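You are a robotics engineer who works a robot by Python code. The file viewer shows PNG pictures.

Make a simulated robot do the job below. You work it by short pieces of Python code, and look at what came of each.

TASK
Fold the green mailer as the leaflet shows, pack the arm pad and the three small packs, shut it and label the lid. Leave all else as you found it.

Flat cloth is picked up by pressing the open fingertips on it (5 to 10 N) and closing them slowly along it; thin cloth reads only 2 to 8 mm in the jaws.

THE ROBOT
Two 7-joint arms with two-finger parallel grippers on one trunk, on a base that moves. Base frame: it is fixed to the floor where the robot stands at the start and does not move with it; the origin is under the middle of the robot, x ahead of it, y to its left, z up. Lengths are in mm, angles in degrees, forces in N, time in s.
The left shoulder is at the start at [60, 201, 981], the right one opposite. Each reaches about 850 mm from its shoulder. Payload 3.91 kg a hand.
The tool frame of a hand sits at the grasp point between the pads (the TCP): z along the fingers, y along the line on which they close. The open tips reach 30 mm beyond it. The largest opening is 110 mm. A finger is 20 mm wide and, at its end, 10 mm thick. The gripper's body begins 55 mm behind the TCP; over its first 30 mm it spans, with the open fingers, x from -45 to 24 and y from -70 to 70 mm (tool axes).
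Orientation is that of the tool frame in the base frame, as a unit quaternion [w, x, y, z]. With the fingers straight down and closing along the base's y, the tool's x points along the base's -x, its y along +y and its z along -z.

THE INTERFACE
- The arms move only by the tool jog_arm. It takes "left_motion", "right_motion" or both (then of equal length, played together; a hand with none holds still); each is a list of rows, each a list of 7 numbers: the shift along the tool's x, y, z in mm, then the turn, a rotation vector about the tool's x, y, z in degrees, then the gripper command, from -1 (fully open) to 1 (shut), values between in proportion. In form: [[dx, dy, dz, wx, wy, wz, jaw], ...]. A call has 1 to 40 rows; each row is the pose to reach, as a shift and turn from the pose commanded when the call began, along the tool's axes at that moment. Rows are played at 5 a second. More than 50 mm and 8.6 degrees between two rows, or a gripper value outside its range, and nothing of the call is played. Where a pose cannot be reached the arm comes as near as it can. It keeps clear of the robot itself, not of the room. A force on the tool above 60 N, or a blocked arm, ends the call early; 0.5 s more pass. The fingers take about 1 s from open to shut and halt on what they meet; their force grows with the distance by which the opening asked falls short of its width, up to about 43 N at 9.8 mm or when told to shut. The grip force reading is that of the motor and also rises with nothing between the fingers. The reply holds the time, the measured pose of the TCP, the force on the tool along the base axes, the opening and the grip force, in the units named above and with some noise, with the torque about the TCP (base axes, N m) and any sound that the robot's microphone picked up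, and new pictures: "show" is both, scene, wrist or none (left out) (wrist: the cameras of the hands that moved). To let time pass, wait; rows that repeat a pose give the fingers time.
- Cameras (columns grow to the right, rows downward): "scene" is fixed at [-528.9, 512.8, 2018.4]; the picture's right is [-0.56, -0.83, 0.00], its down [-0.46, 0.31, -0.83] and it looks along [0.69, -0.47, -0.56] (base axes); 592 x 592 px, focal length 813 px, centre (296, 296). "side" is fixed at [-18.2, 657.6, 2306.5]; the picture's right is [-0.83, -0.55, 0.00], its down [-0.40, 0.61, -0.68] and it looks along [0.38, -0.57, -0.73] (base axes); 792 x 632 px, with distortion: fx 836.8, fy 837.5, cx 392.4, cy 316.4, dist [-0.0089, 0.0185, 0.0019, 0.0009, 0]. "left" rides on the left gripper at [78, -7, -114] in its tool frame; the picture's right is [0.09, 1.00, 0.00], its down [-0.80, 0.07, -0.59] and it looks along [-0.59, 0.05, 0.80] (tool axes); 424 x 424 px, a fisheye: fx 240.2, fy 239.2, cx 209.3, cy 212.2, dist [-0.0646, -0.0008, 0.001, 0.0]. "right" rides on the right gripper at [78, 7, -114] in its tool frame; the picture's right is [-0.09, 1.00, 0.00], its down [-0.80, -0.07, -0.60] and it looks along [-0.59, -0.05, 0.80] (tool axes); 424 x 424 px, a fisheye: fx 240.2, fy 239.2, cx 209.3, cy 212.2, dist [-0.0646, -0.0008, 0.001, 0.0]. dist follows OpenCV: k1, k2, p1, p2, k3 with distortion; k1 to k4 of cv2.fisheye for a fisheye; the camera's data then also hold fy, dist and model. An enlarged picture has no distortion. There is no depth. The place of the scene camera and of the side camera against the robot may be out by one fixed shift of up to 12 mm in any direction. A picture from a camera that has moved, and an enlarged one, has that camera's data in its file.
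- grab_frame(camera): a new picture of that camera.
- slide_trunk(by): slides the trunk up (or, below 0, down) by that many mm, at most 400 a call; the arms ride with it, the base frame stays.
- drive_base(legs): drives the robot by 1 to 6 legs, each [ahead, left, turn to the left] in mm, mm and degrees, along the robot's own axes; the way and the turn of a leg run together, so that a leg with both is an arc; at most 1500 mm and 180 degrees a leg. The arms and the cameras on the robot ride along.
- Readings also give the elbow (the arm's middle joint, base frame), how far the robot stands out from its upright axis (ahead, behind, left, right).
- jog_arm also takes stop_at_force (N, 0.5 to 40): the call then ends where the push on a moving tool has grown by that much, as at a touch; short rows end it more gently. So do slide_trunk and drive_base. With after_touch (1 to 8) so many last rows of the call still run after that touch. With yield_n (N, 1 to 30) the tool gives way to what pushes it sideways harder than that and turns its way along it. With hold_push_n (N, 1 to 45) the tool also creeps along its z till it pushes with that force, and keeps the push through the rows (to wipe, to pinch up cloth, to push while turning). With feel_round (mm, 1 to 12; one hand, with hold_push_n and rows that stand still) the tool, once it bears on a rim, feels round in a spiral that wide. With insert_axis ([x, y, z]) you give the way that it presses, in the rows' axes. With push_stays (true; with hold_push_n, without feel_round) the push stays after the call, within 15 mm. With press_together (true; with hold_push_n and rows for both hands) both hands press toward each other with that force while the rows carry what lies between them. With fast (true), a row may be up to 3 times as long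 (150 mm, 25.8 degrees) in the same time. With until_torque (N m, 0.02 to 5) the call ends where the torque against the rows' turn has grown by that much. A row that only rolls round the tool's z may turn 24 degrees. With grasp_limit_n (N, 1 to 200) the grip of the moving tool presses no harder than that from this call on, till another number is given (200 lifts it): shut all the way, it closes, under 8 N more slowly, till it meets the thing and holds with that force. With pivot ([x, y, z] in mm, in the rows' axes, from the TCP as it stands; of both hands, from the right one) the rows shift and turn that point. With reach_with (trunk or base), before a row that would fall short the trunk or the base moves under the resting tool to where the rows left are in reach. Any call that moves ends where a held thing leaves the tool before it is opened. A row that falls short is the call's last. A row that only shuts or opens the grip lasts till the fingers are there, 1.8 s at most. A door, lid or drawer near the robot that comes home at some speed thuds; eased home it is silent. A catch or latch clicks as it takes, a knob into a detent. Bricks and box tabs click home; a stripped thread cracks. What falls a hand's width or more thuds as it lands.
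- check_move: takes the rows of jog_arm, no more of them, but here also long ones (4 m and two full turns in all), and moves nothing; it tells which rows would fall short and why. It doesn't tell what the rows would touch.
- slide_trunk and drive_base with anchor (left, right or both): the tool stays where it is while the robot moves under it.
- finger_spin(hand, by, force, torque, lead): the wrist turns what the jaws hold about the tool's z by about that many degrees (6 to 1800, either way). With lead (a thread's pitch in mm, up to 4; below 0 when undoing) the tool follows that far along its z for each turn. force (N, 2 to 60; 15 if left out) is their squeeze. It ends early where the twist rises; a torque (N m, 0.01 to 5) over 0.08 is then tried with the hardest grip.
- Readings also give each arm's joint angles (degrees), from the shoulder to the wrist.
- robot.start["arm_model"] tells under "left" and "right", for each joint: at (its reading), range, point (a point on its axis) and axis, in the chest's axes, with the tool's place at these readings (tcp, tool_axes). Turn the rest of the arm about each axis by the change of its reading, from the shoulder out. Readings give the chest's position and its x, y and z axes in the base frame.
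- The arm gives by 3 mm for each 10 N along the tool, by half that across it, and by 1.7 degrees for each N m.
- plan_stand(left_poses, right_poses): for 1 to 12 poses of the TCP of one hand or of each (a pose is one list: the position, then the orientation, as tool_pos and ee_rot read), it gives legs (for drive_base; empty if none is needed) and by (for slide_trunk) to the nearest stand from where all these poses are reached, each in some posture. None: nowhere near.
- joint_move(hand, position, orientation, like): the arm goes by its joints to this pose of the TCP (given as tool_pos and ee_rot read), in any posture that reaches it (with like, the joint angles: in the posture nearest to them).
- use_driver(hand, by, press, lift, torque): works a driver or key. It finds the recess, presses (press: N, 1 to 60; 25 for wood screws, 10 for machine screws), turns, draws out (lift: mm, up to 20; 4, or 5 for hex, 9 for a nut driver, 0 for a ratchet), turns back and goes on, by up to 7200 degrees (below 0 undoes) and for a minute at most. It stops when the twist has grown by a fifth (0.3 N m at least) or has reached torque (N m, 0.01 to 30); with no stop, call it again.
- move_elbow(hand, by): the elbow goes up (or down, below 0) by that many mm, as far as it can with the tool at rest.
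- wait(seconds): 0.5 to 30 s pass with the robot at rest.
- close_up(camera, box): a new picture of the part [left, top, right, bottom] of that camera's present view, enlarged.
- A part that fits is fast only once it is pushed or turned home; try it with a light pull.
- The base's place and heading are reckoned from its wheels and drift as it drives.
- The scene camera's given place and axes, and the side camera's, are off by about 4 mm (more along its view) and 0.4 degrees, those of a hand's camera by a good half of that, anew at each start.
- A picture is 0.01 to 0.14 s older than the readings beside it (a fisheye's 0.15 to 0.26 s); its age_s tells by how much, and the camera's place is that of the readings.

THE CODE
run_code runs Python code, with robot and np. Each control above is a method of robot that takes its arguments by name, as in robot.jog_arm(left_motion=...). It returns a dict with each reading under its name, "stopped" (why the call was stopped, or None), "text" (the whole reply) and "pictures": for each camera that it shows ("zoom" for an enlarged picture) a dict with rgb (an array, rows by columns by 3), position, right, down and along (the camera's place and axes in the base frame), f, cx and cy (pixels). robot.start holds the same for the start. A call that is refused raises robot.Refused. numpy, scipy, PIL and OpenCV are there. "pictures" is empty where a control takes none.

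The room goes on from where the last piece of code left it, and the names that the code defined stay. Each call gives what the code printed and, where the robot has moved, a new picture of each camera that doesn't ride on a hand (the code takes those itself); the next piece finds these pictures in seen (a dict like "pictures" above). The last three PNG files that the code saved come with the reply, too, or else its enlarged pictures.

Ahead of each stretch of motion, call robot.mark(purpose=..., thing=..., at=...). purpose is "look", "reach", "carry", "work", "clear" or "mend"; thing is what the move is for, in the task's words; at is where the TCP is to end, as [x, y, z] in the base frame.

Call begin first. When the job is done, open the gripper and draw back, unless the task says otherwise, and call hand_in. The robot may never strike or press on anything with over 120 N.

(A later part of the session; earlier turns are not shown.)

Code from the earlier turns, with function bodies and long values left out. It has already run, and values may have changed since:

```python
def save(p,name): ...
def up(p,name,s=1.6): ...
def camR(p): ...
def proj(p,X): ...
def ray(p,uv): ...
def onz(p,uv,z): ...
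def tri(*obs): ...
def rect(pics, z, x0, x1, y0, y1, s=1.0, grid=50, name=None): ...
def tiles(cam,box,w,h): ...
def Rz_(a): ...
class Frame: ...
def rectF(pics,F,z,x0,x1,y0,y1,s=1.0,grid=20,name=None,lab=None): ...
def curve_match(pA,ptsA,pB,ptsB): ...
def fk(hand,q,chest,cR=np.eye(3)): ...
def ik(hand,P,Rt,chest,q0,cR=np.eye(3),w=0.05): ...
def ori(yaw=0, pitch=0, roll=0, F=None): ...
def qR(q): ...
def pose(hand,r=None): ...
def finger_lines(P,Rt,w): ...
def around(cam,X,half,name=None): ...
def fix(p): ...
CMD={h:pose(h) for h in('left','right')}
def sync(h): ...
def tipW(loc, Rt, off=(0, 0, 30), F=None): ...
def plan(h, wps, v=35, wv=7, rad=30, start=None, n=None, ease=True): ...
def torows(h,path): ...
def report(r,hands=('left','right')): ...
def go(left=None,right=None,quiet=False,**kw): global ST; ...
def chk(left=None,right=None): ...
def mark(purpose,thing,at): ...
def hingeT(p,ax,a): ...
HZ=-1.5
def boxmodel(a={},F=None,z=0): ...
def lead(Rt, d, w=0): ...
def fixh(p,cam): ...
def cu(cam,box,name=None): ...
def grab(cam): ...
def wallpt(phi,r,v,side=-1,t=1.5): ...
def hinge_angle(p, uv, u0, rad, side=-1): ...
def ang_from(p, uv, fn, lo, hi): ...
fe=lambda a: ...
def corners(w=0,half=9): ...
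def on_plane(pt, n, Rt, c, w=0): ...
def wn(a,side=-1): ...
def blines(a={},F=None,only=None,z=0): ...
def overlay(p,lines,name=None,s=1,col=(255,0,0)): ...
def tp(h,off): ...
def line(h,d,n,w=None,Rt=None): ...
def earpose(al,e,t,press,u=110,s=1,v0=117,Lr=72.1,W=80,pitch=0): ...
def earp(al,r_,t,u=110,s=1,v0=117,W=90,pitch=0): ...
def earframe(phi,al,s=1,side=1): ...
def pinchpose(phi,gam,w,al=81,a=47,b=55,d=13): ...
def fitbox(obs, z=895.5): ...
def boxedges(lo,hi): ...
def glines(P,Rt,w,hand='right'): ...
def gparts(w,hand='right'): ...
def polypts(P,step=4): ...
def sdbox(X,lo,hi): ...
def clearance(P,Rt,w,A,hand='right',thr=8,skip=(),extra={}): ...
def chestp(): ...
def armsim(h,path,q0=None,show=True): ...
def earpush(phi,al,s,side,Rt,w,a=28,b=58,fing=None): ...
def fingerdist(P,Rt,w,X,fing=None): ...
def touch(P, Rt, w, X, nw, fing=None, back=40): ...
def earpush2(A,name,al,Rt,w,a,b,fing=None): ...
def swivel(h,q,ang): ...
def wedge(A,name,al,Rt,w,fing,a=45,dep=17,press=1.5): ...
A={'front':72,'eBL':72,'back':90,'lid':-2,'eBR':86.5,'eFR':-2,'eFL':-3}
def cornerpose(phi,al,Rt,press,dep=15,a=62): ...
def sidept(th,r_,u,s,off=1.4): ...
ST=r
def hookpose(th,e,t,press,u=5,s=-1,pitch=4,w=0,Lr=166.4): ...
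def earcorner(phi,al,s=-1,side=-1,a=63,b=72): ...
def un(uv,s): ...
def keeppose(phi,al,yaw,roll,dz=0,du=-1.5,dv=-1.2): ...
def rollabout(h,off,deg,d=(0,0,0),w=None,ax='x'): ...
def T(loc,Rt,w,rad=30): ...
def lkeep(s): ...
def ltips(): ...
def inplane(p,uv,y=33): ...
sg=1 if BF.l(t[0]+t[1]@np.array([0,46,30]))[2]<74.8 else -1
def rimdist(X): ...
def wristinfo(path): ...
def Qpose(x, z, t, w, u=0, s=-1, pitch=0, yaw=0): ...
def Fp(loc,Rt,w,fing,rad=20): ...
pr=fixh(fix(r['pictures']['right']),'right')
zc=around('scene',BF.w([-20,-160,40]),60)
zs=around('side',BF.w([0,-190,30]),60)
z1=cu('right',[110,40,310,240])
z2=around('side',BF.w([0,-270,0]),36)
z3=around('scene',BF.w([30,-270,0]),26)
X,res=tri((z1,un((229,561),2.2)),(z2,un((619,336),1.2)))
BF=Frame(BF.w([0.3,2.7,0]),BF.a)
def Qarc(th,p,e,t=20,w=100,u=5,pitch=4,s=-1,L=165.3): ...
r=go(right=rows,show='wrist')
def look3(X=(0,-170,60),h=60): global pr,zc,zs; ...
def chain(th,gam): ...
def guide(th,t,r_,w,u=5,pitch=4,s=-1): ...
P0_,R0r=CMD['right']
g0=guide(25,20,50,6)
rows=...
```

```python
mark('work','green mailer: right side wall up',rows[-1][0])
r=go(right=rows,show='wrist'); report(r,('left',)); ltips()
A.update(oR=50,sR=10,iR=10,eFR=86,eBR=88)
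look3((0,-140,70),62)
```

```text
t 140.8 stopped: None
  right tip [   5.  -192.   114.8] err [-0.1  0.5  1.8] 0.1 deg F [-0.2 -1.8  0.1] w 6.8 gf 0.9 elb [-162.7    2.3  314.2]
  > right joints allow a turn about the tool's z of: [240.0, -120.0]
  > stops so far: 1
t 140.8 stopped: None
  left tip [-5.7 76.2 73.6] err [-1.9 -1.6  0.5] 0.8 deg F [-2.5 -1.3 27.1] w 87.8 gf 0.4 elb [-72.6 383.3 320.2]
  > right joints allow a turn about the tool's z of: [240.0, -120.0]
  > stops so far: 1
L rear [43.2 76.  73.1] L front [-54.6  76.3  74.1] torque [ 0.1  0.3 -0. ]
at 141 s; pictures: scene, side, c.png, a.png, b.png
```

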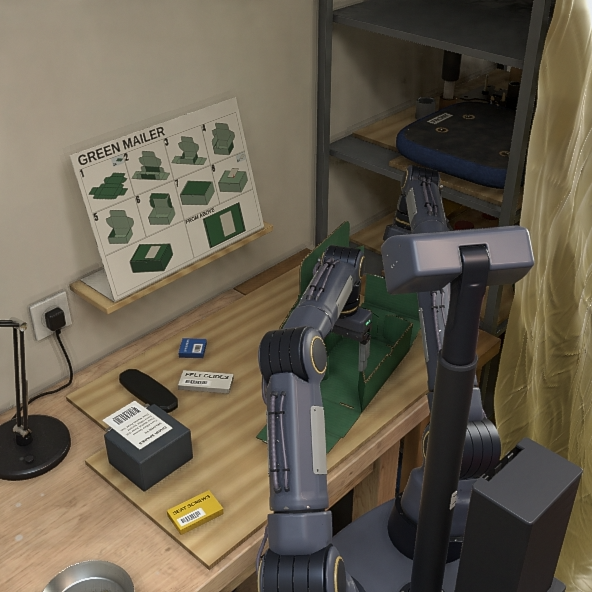

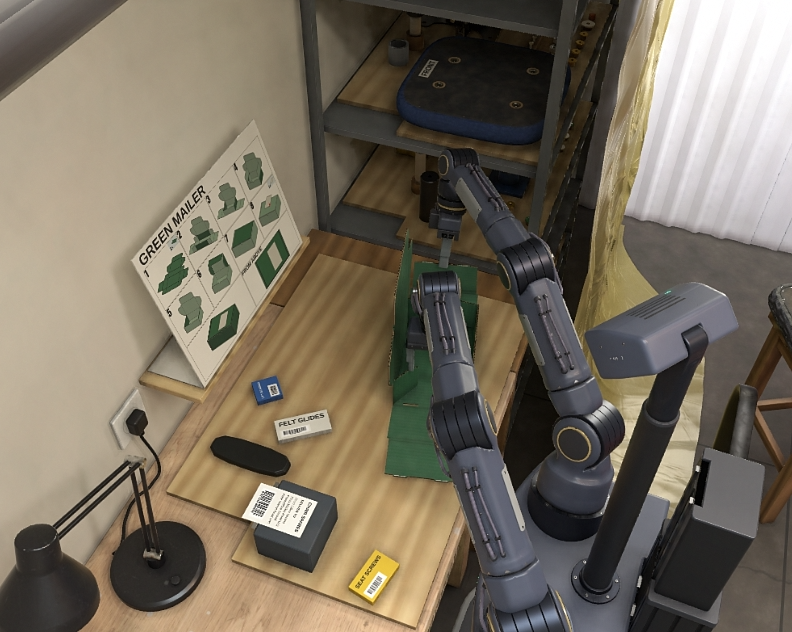

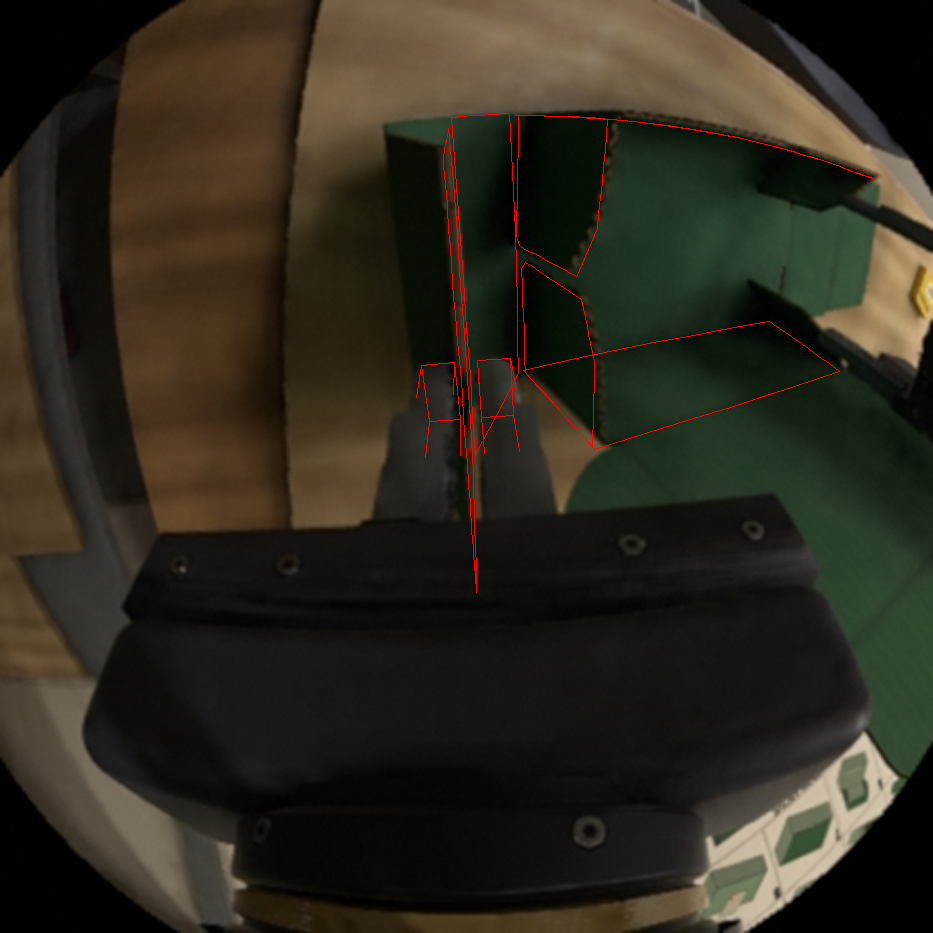

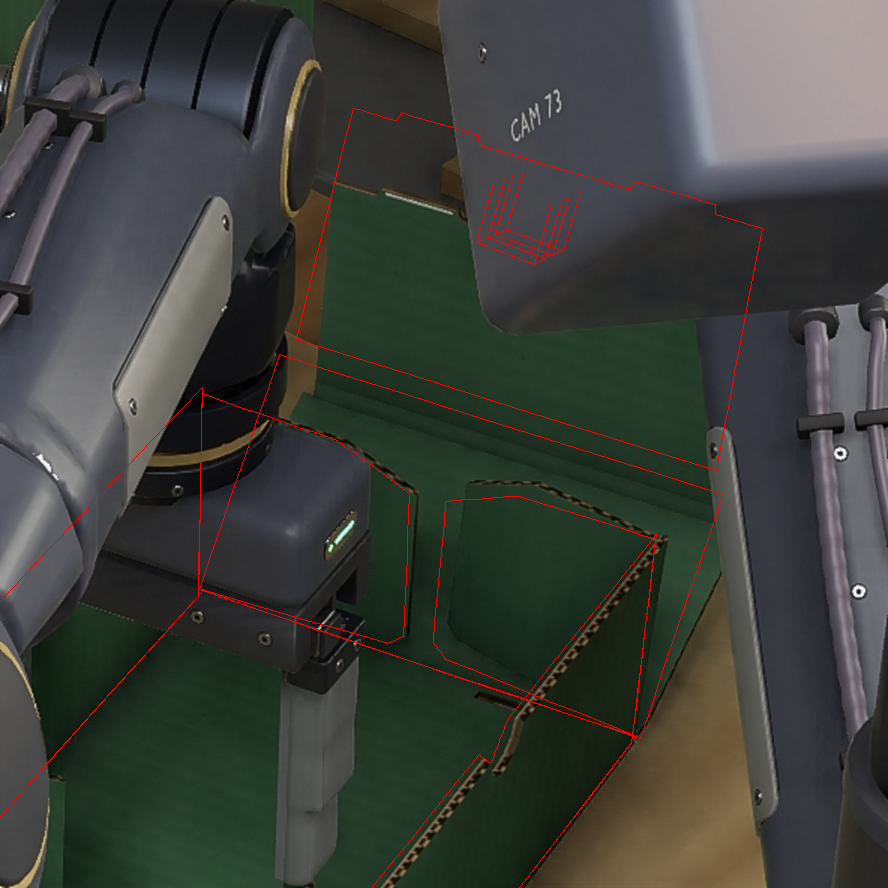

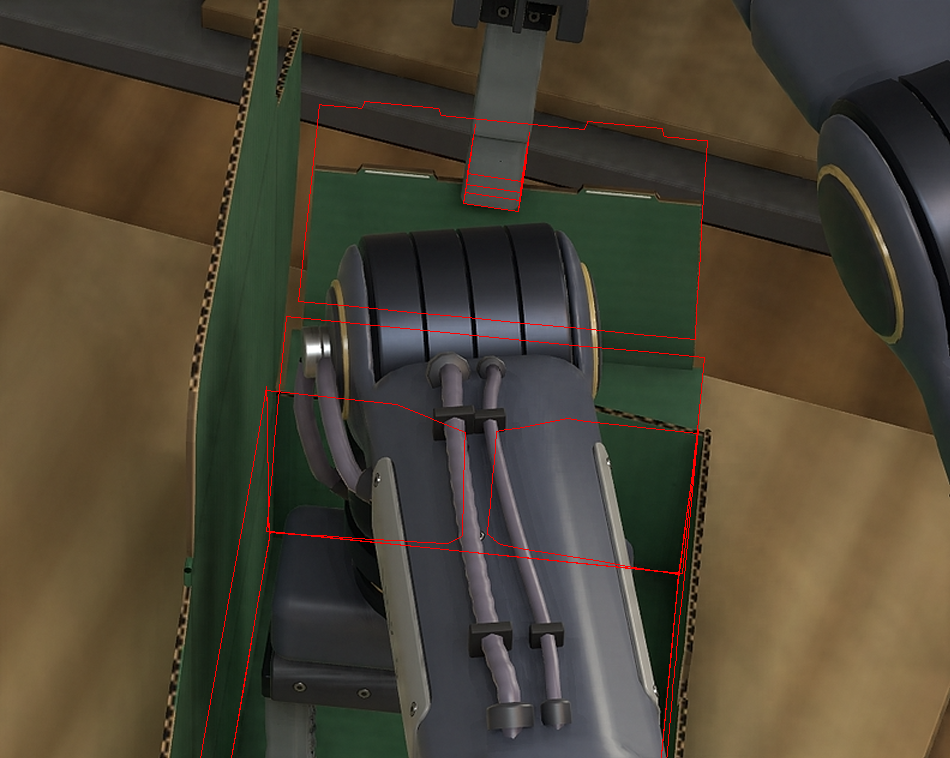

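```python
X1,res=tri((pr,un((443,146),2.2)),(zs,un((702,203),1.2))); print('front top',BF.l(X1),res)
X2,res=tri((zc,un((335,184),1.5)),(zs,un((316,167),1.2))); print('rear top',BF.l(X2),res)
X3,res=tri((pr,un((386,126),2.2)),(zs,un((700,372),1.2))); print('front step',BF.l(X3),res)
X4,res=tri((zc,un((305,393),1.5)),(zs,un((293,336),1.2))); print('rear step',BF.l(X4),res)
for th,g in((26,92),(26,95),(28,94)): c=chain(th,g); print(th,g,c,c+78*np.array([np.cos(np.radians(g)),np.sin(np.radians(g))]))
```

```text
front top [ -70.9 -194.7  116.8] [0. 0.]
rear top [  70.5 -193.   117.4] [0.7 0.7]
front step [ -76.6 -190.3   34.4] [0.1 0.1]
rear step [  76.2 -188.6   35.3] [1. 1.]
26 92 [196.2  39.4] [193.5 117.4]
26 95 [196.   39.5] [189.2 117.2]
28 94 [194.7  42.1] [189.3 119.9]
at 141 s; pictures: none, as the robot has not moved
```

```python
sync('left')
mark('work','green mailer: hold it by the left ears',CMD['left'][0])
r=go(left=[(CMD['left'][0],CMD['left'][1],87.5)]*2,hold_push_n=35,push_stays=True,quiet=True); ltips()
sync('right')
def tipc(x,z,t,w,u=5,pitch=4,s=-1): Rt=ori(0,pitch,-s*t); return (tipW((u,s*x,z),Rt),Rt,w)
g=guide(27,0,50,0); print(BF.l(g[0]+g[1][:,2]*30))
rows=[tipc(191,108,14,14),tipc(192.5,98,7,14),(g[0],g[1],8),g,g]+[guide(th,0,50,0) for th in(31,37,43,49,55)]
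chk(right=rows)
mark('work','green mailer: right side wall up',rows[-1][0])
r=go(right=rows,show='wrist'); report(r,('left',)); ltips()
A.update(oR=55,sR=17.5,iR=17.5,eFR=86,eBR=88)
look3((0,-140,70),62)
```

```text
L rear [43.3 76.2 72.9] L front [-54.6  76.4  73.9] torque [ 0.1  0.3 -0.1]
[   5.  -195.6   90.7]
10 rows: every row is in reach
t 144.2 stopped: None
  right tip [   3.1 -173.6  124. ] err [-1.9 -4.2  3.2] 1.6 deg F [-2.5 -8.5  6.2] w 2.0 gf 42.8 elb [-206.9   79.7  383.5]
  > right joints allow a turn about the tool's z of: [210.0, -130.0]
  > stops so far: 1
t 144.2 stopped: None
  left tip [-4.3 76.1 73.3] err [ 1.  -0.2 -0.1] 0.6 deg F [ 0.6 -2.4 34.4] w 86.9 gf 0.0 elb [-72.9 385.6 318.3]
  > right joints allow a turn about the tool's z of: [210.0, -130.0]
  > stops so far: 1
L rear [44.2 76.1 73.3] L front [-52.7  76.1  73.3] torque [ 0.1  0.1 -0.1]
at 144 s; pictures: scene, side, c.png, a.png, b.png
```

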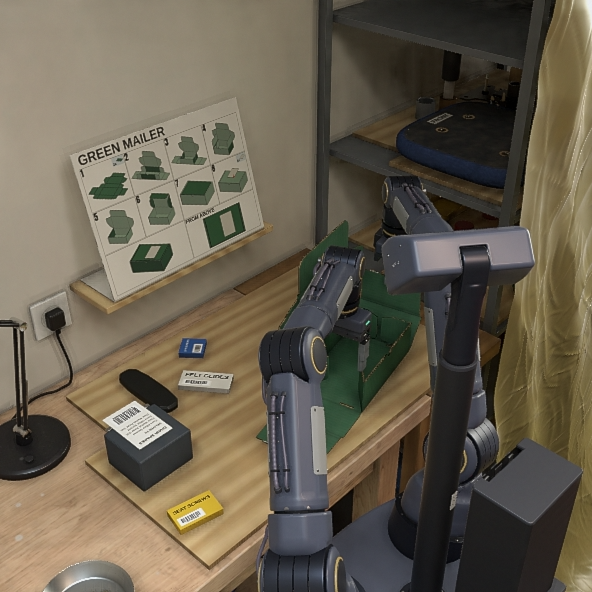

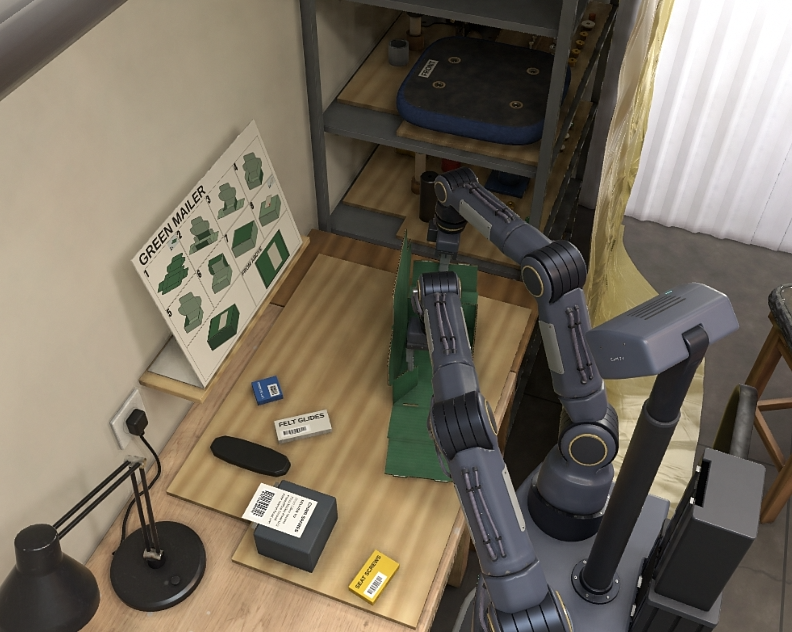

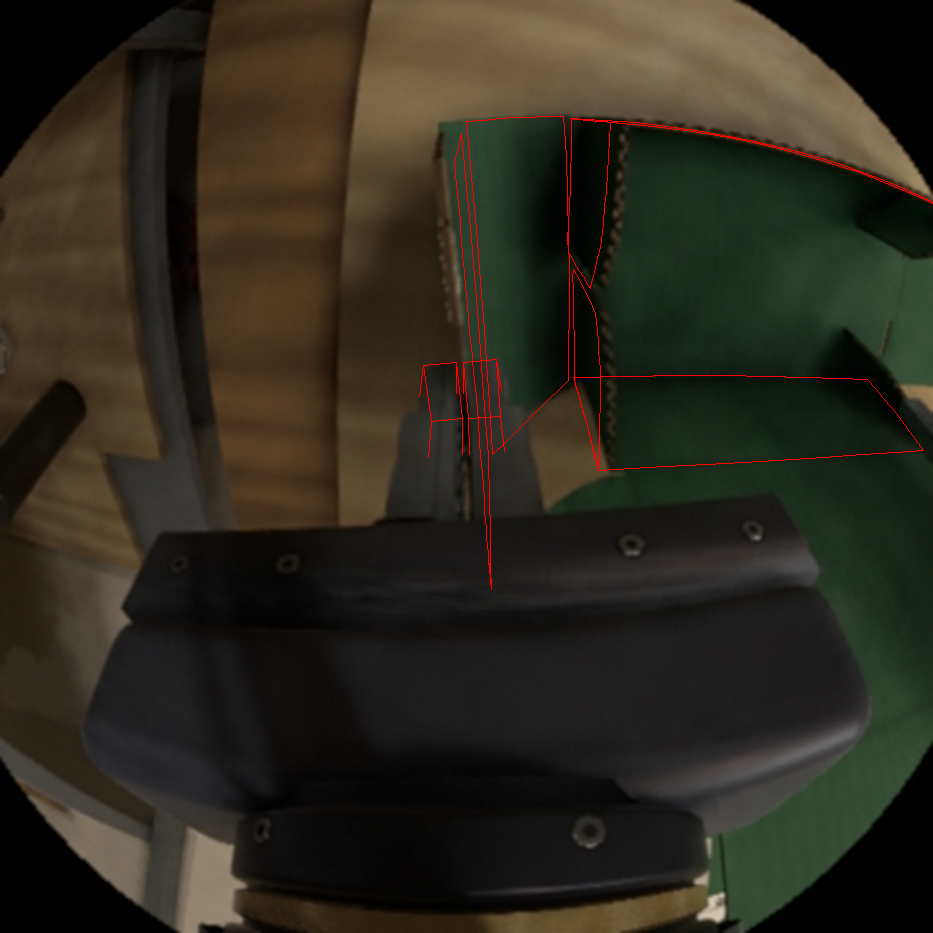

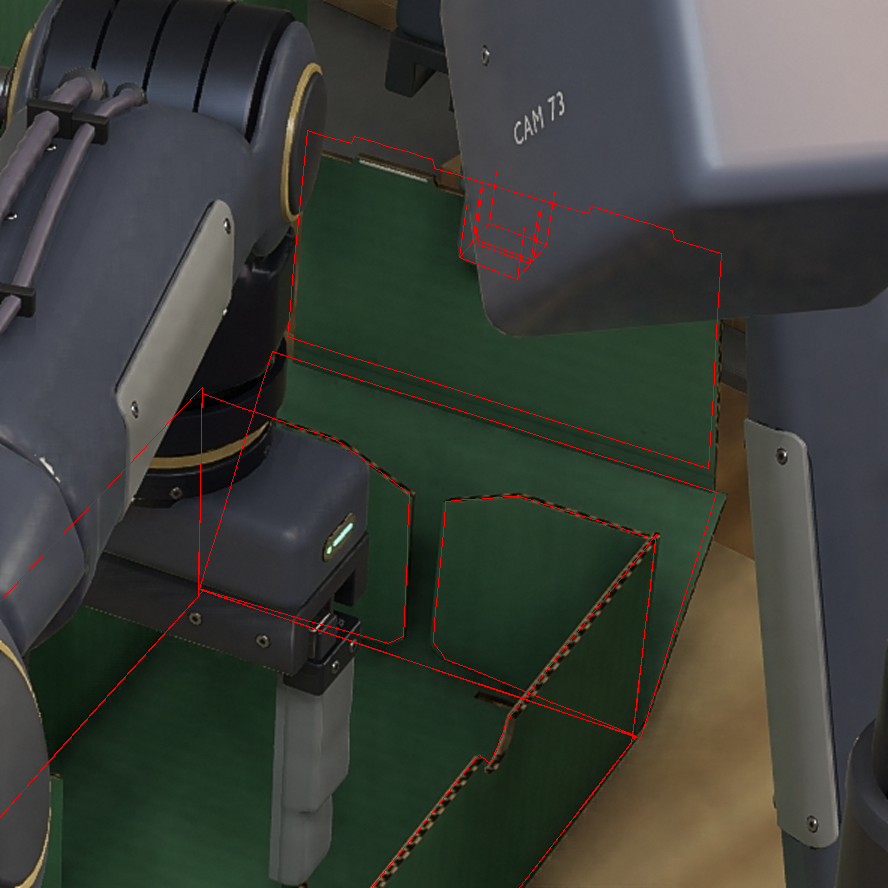

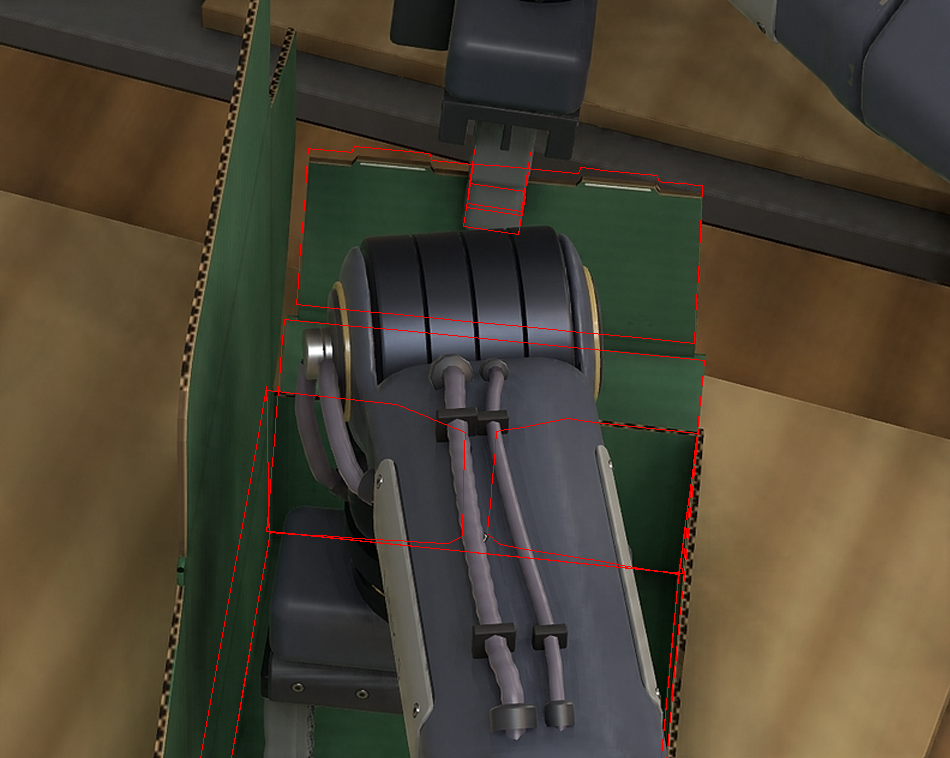

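```python
sync('left')
rows=[rollabout('left',(0,0,30),-sg*0.6*s,d=(2.2*s,0.8*s,0),w=93) for s in (0.4,0.8,1,1)]
mark('work','green mailer: front and back walls upright',rows[-1][0])
r=go(left=rows,hold_push_n=28,push_stays=True); ltips(); report(r,('right',))
A.update(oR=49,sR=20.5,iR=20.5,back=88.5,front=88.8,lid=-1)
pr=grab('right'); z1=cu('right',[150,30,424,304]); overlay(z1,blines(A,z=HZ,only=['oR','iR','front','eFR','eBR','back','flR']),'c.png',2.2)
zs=around('side',BF.w([20,-100,130]),75); overlay(zs,blines(A,z=HZ,only=['oR','iR','front','eFR','eBR','back','flR','lid','tuck','flL']),'b.png',1.3)
pl=grab('left'); overlay(pl,blines(A,z=HZ,only=['base','front','eFL','eBL','back','oL']),'a.png',2.2)
```

```text
t 145.1 stopped: None
  left tip [-3.5 76.3 75.5] err [0. 0. 0.] 0.0 deg F [ 0.  -5.8 27.2] w 92.4 gf 0.0 elb [-75.7 388.2 316.2]
  > left joints allow a turn about the tool's z of: [170.0, -200.0]
  > stops so far: 1
L rear [47.7 76.3 75.8] L front [-54.7  76.3  75.2] torque [-0. -0.  0.]
t 145.1 stopped: None
  right tip [   3.2 -173.7  123.8] err [-1.8 -4.4  3. ] 1.4 deg F [-3.5 -8.3  7.6] w 2.0 gf 43.4 elb [-203.6   79.5  380.3]
  > left joints allow a turn about the tool's z of: [170.0, -200.0]
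  > stops so far: 1
at 145 s; pictures: scene, side, c.png, b.png, a.png
```

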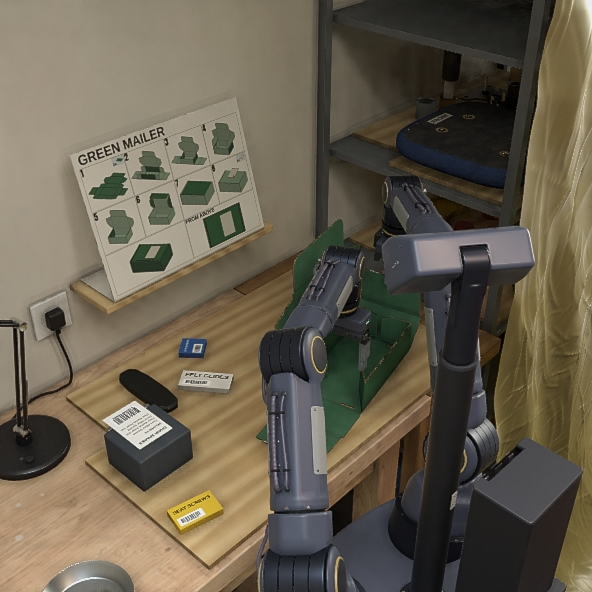

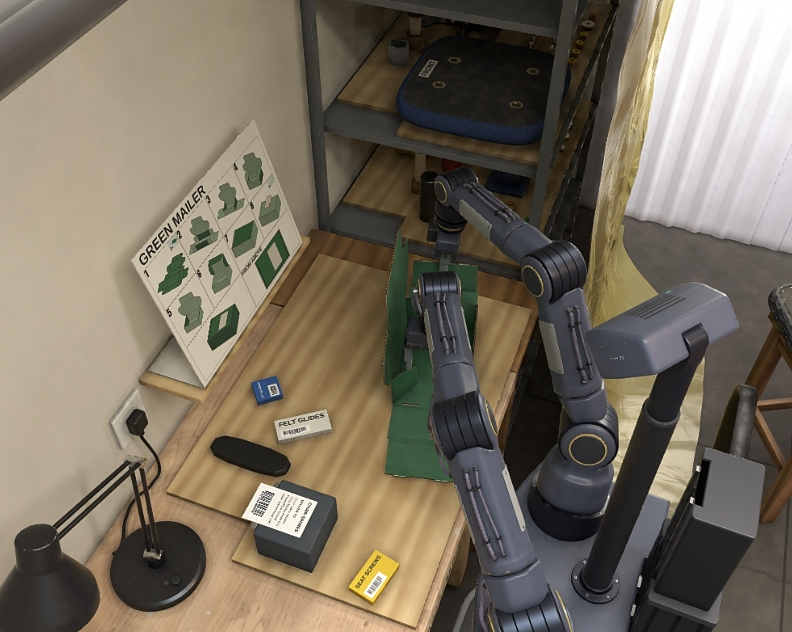

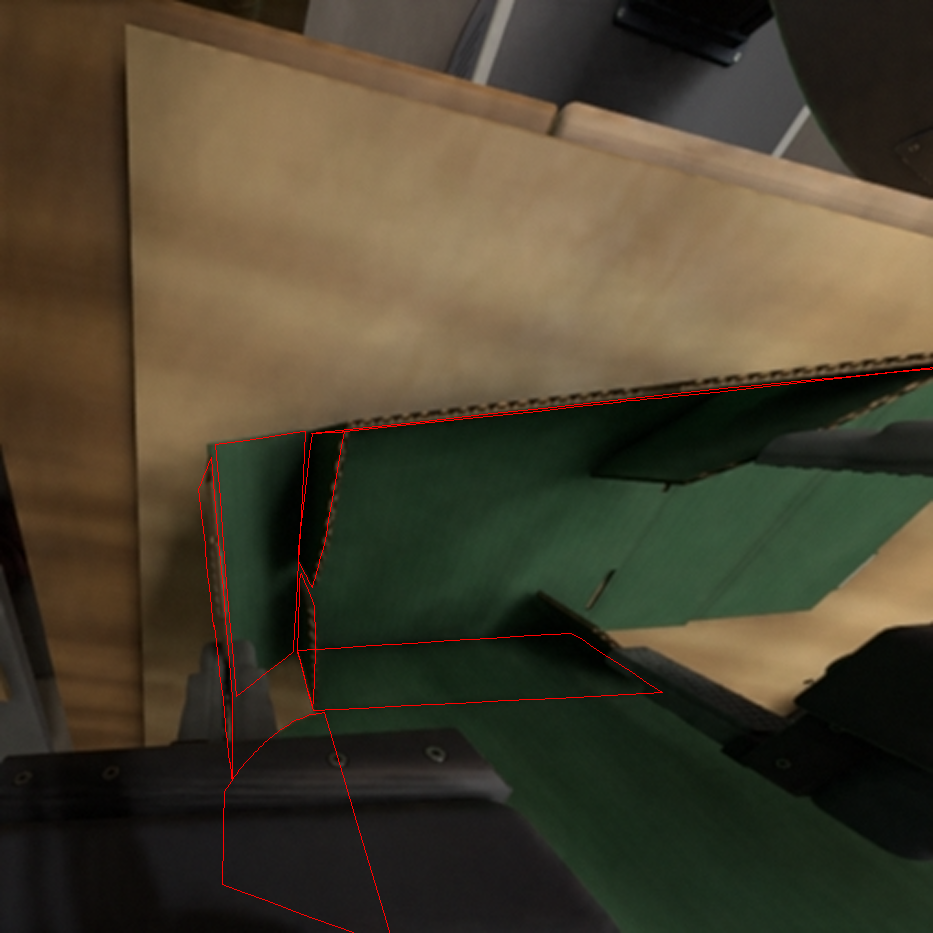

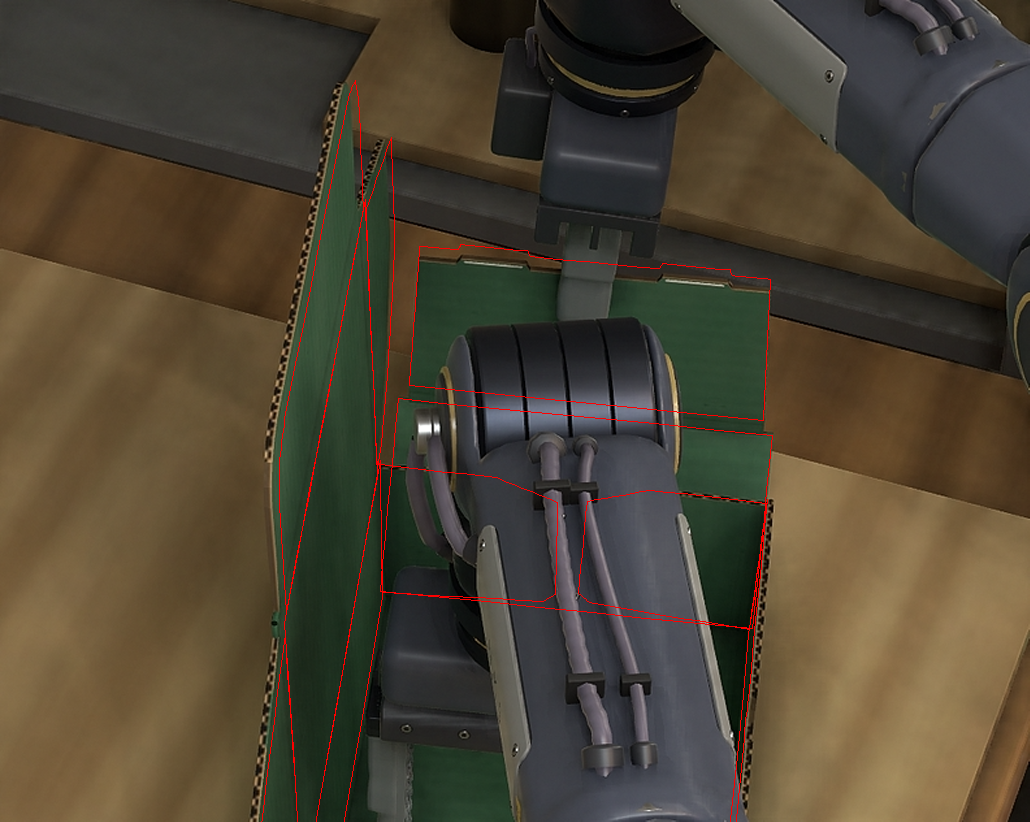

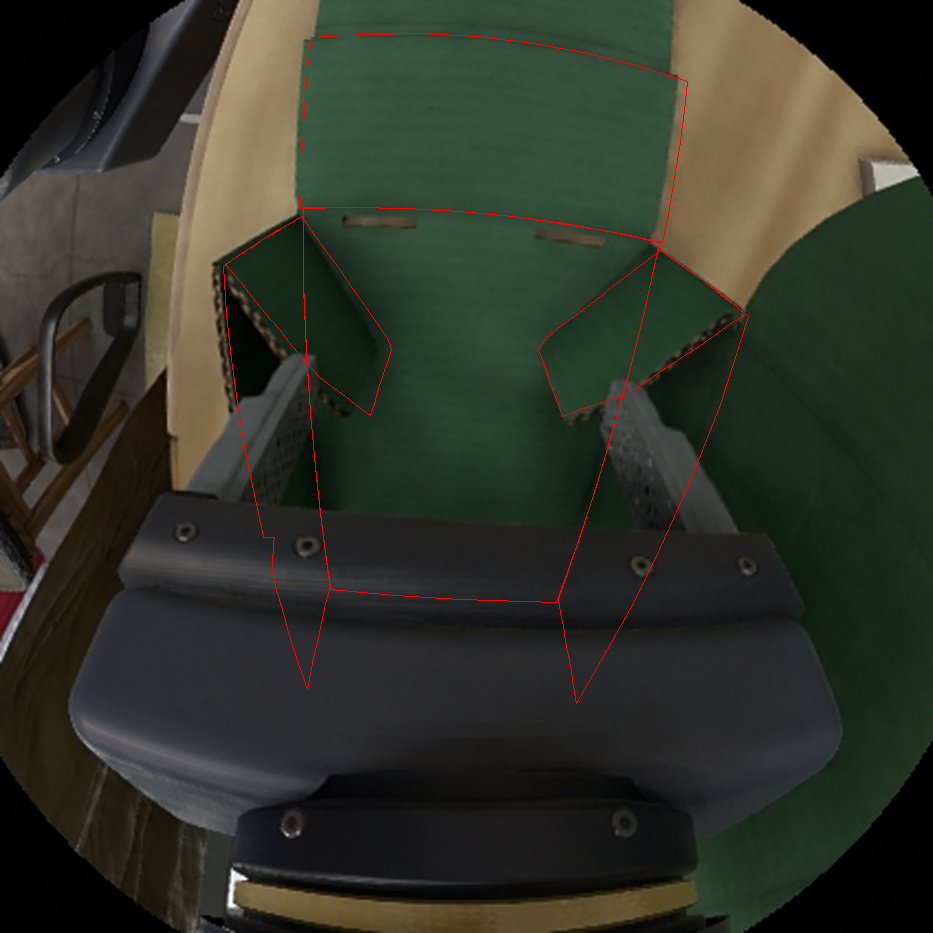

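```python
A.update(back=88,front=87.7,eFL=149,eBL=141)
def guide2(th,t,r_=57.5,dx=-1.3,w=0,u=4,s=-1):
    g=np.radians(90-t); c=chain(th,90-t)+r_*np.array([np.cos(g),np.sin(g)])+np.array([dx,0]); return tipc(c[0],c[1],t,w,u=u,s=s)
def over(be,r_,t,w,th=90.5,u=4,s=-1,pitch=2,push=0):
    b=np.radians(be+th-90); n=np.array([np.cos(b),np.sin(b)]); d=np.array([-np.sin(b),np.cos(b)])
    C=chain(th,th+be)+r_*d+(1.4-push)*n; o=np.array([np.cos(np.radians(t)),-np.sin(np.radians(t))]); f=np.array([-o[1],o[0]])
    if n@o<0: C=C+3*n-7*o-3*f      # rounded back edge of the fingertip touches
    return Qpose(C[0],C[1],t,w,u=u,s=s,pitch=pitch)
arc=[guide2(th,t,dx=dx) for th,t,dx in((53,0,-1.3),(61,0,-1.0),(69,0,-0.6),(77,-1,-0.3),(84,-3,0),(89,-5,0))]
e=arc[-1]
op=[(e[0],e[1],16),(e[0]+np.array([0,0,-4.]),e[1],26)]
ov=[over(*a) for a in((12,48,-1,38),(25,41,3,50),(42,37,7,50),(60,35,10,50),(78,35,10,50),(95,36,8,50))]
rows=arc+op+ov
for p in rows: print(BF.l(p[0]+p[1]@np.array([0,-p[2]/2,30])),p[2])
for a,p in zip((12,25,42,60,78,95),ov): print(a,clearance(*p,dict(A,oR=90.5,sR=a/2,iR=a/2),thr=8))
chk(right=rows); o=wristinfo(rows)
```

```text
[   4.  -169.6  126.6] 0
[   4.  -160.1  132.9] 0
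[   4.  -149.8  137.7] 0
[   4.  -137.8  141.1] 0
[   4.  -125.9  142.7] 0
[   4.  -116.5  143. ] 0
[   4.  -124.4  143.7] 16
[   3.9 -129.4  140.1] 26
[   4.  -109.8  132.8] 38
[   4.  -101.7  123.1] 50
[  4.  -93.2 113.5] 50
[  4.  -86.5 103.3] 50
[  4.  -81.4  92.6] 50
[  4.  -71.2  82.5] 50
12 ['iR:tip- -0,fin- 4']
25 ['iR:tip- 0']
42 ['iR:tip- -0']
60 ['iR:tip- 0,tip+ 6']
78 ['iR:tip- -0,tip+ 4']
95 ['iR:tip- -0']
14 rows: every row is in reach
max err 0.0 tarp axis dist min 160 end q [-22.8  17.  -49.   86.    1.9  77.9 -39.4] elbow [-243.   103.6  402.1]
wrist-rim min 226 tarp [161, 160, 159, 159, 165, 165, 166]
at 145 s; pictures: scene, side
```

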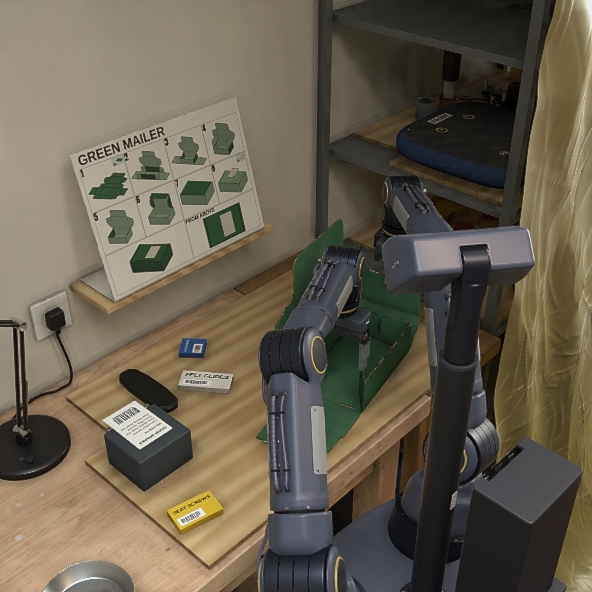

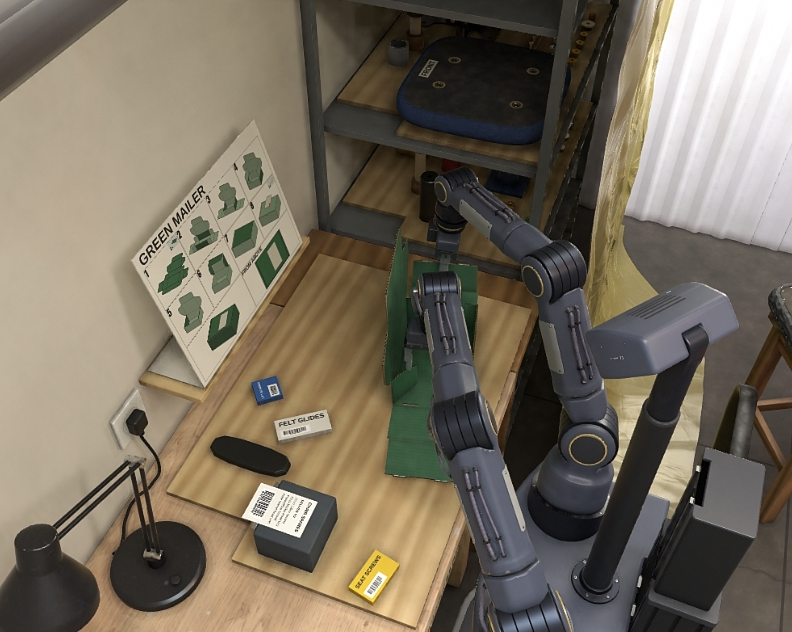

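```python
mark('work','green mailer: right side wall up and inner wall over',rows[-1][0])
r=go(right=rows,show='wrist'); report(r,('left',)); ltips()
A.update(oR=90,sR=47.5,iR=47.5,eFR=88,eBR=88)
look3((0,-90,70),55)
```

```text
t 148.7 stopped: None
  right tip [  3.6 -46.3  85.6] err [-0.1  0.1 -0.3] 0.3 deg F [ 1.4 -0.   2. ] w 49.9 gf 0.0 elb [-243.6  105.2  405.1]
  > right joints allow a turn about the tool's z of: [200.0, -140.0]
  > stops so far: 1
t 148.7 stopped: None
  left tip [-2.5 76.3 73.8] err [ 0.9  0.  -1.7] 0.2 deg F [-0.4 -6.1 28.5] w 92.4 gf 0.2 elb [-72.8 383.2 321.3]
  > right joints allow a turn about the tool's z of: [200.0, -140.0]
  > stops so far: 1
L rear [48.7 76.2 74.3] L front [-53.7  76.4  73.3] torque [-0.  -0.1 -0. ]
at 149 s; pictures: scene, side, c.png, a.png, b.png
```

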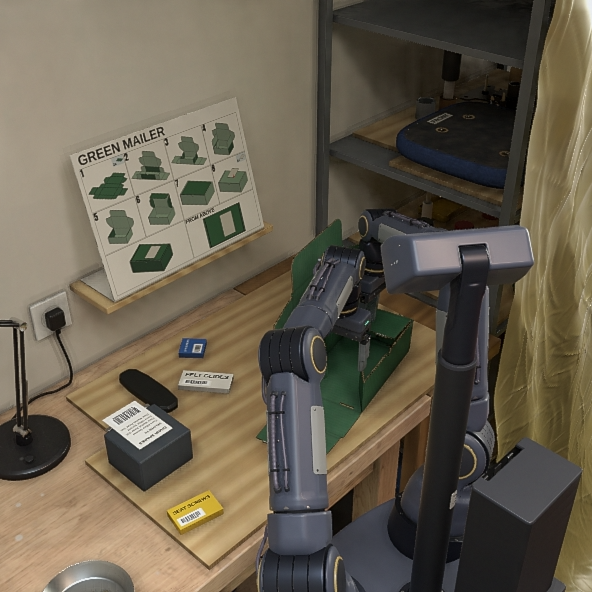

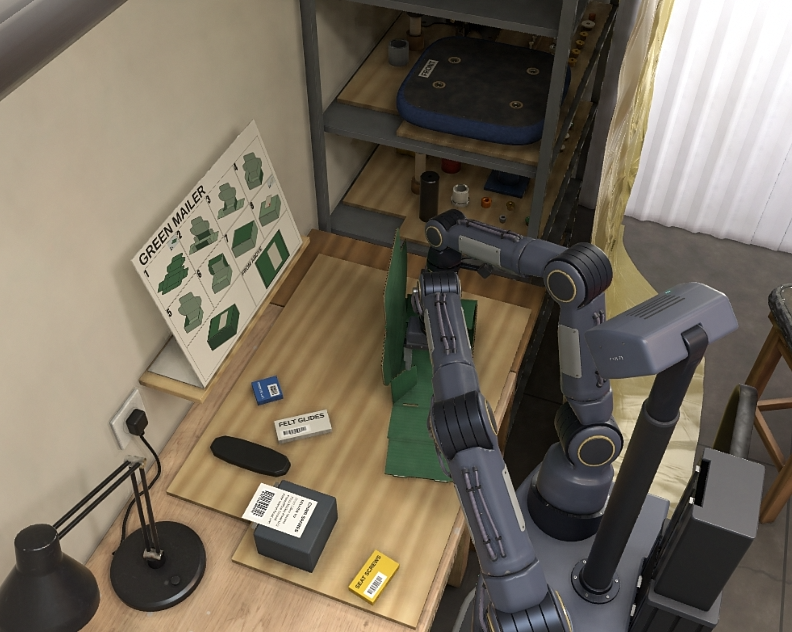

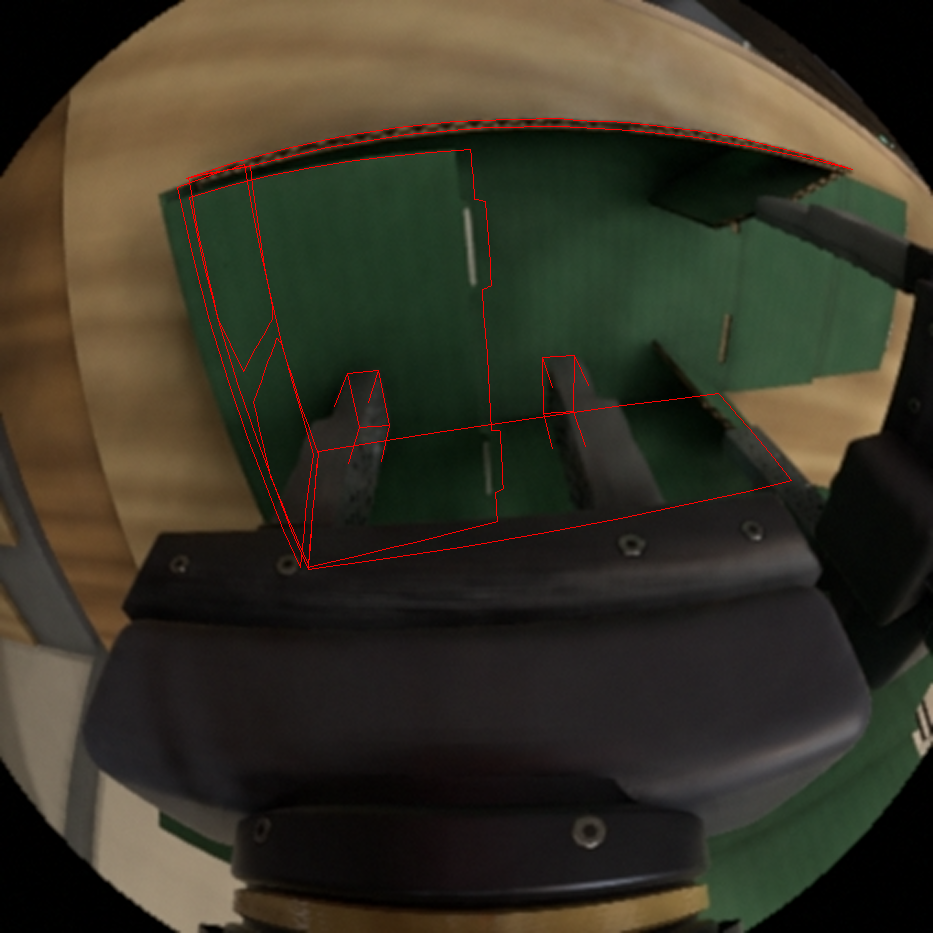

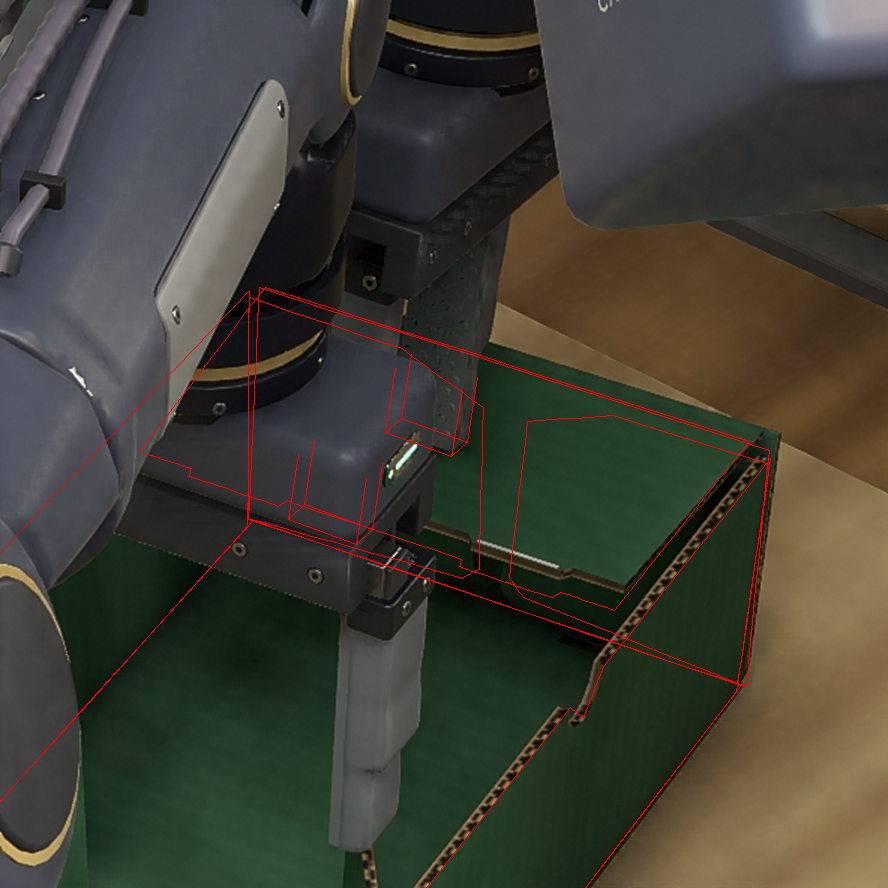

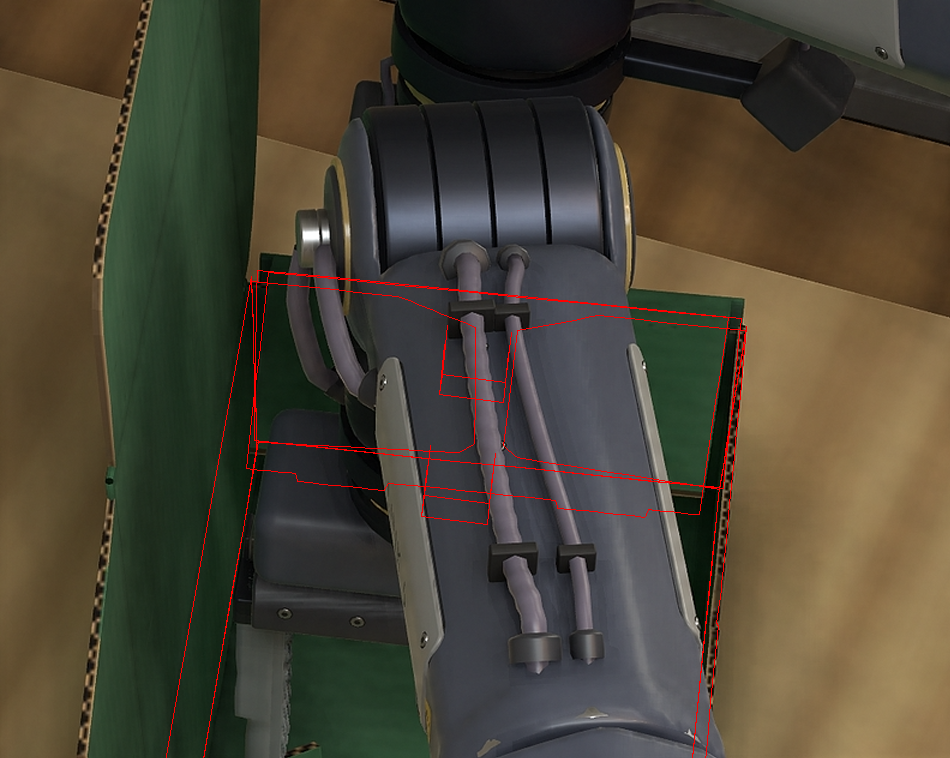

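```python
pars=((108,38,5,42),(121,41,1,30),(134,46,-3,16),(146,51,-7,0),(156,55,-10,0),(163,57,-12,0))
rows=[over(*a,th=89) for a in pars]
for a,p in zip(pars,rows): print(a[0],BF.l(p[0]+p[1]@np.array([0,-p[2]/2,30])),clearance(*p,dict(A,oR=89,sR=a[0]/2,iR=a[0]/2),thr=8))
chk(right=rows)
mark('work','green mailer: right inner wall over',rows[-1][0])
r=go(right=rows,show='wrist'); report(r,('left',)); ltips()
A.update(oR=89,sR=81.5,iR=81.5,eFR=89,eBR=89)
look3((0,-100,50),50)
```

```text
108 [  4.  -71.7  73.8] ['iR:tip- -1']
121 [  4.  -71.3  62.9] ['iR:tip- -1']
134 [  4.  -72.3  50.3] ['iR:tip- -0']
146 [  4.  -76.1  38.1] ['iR:tip- -1,tip+ 6']
156 [  4.  -81.8  28.5] ['iR:tip- -1,tip+ 7,fin- 8']
163 [  4.  -87.3  23. ] ['iR:tip- -0,fin- 6,tip+ 7']
6 rows: every row is in reach
t 150.5 stopped: None
  right tip [  3.3 -87.1  22.8] err [-0.7  0.  -0.1] 0.4 deg F [-0.3  3.3  3.8] w 0.0 gf 31.1 elb [-228.2  120.6  405.6]
  > right joints allow a turn about the tool's z of: [80.0, -150.0]
  > stops so far: 1
t 150.5 stopped: None
  left tip [-3.  76.3 73.7] err [ 0.4  0.  -1.8] 0.3 deg F [-0.3 -7.1 26.7] w 92.4 gf 0.0 elb [-74.3 386.5 320.7]
  > right joints allow a turn about the tool's z of: [80.0, -150.0]
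  > stops so far: 1
L rear [48.2 76.1 74.1] L front [-54.2  76.6  73.3] torque [-0.1 -0.   0. ]
at 150 s; pictures: scene, side, c.png, a.png, b.png
```

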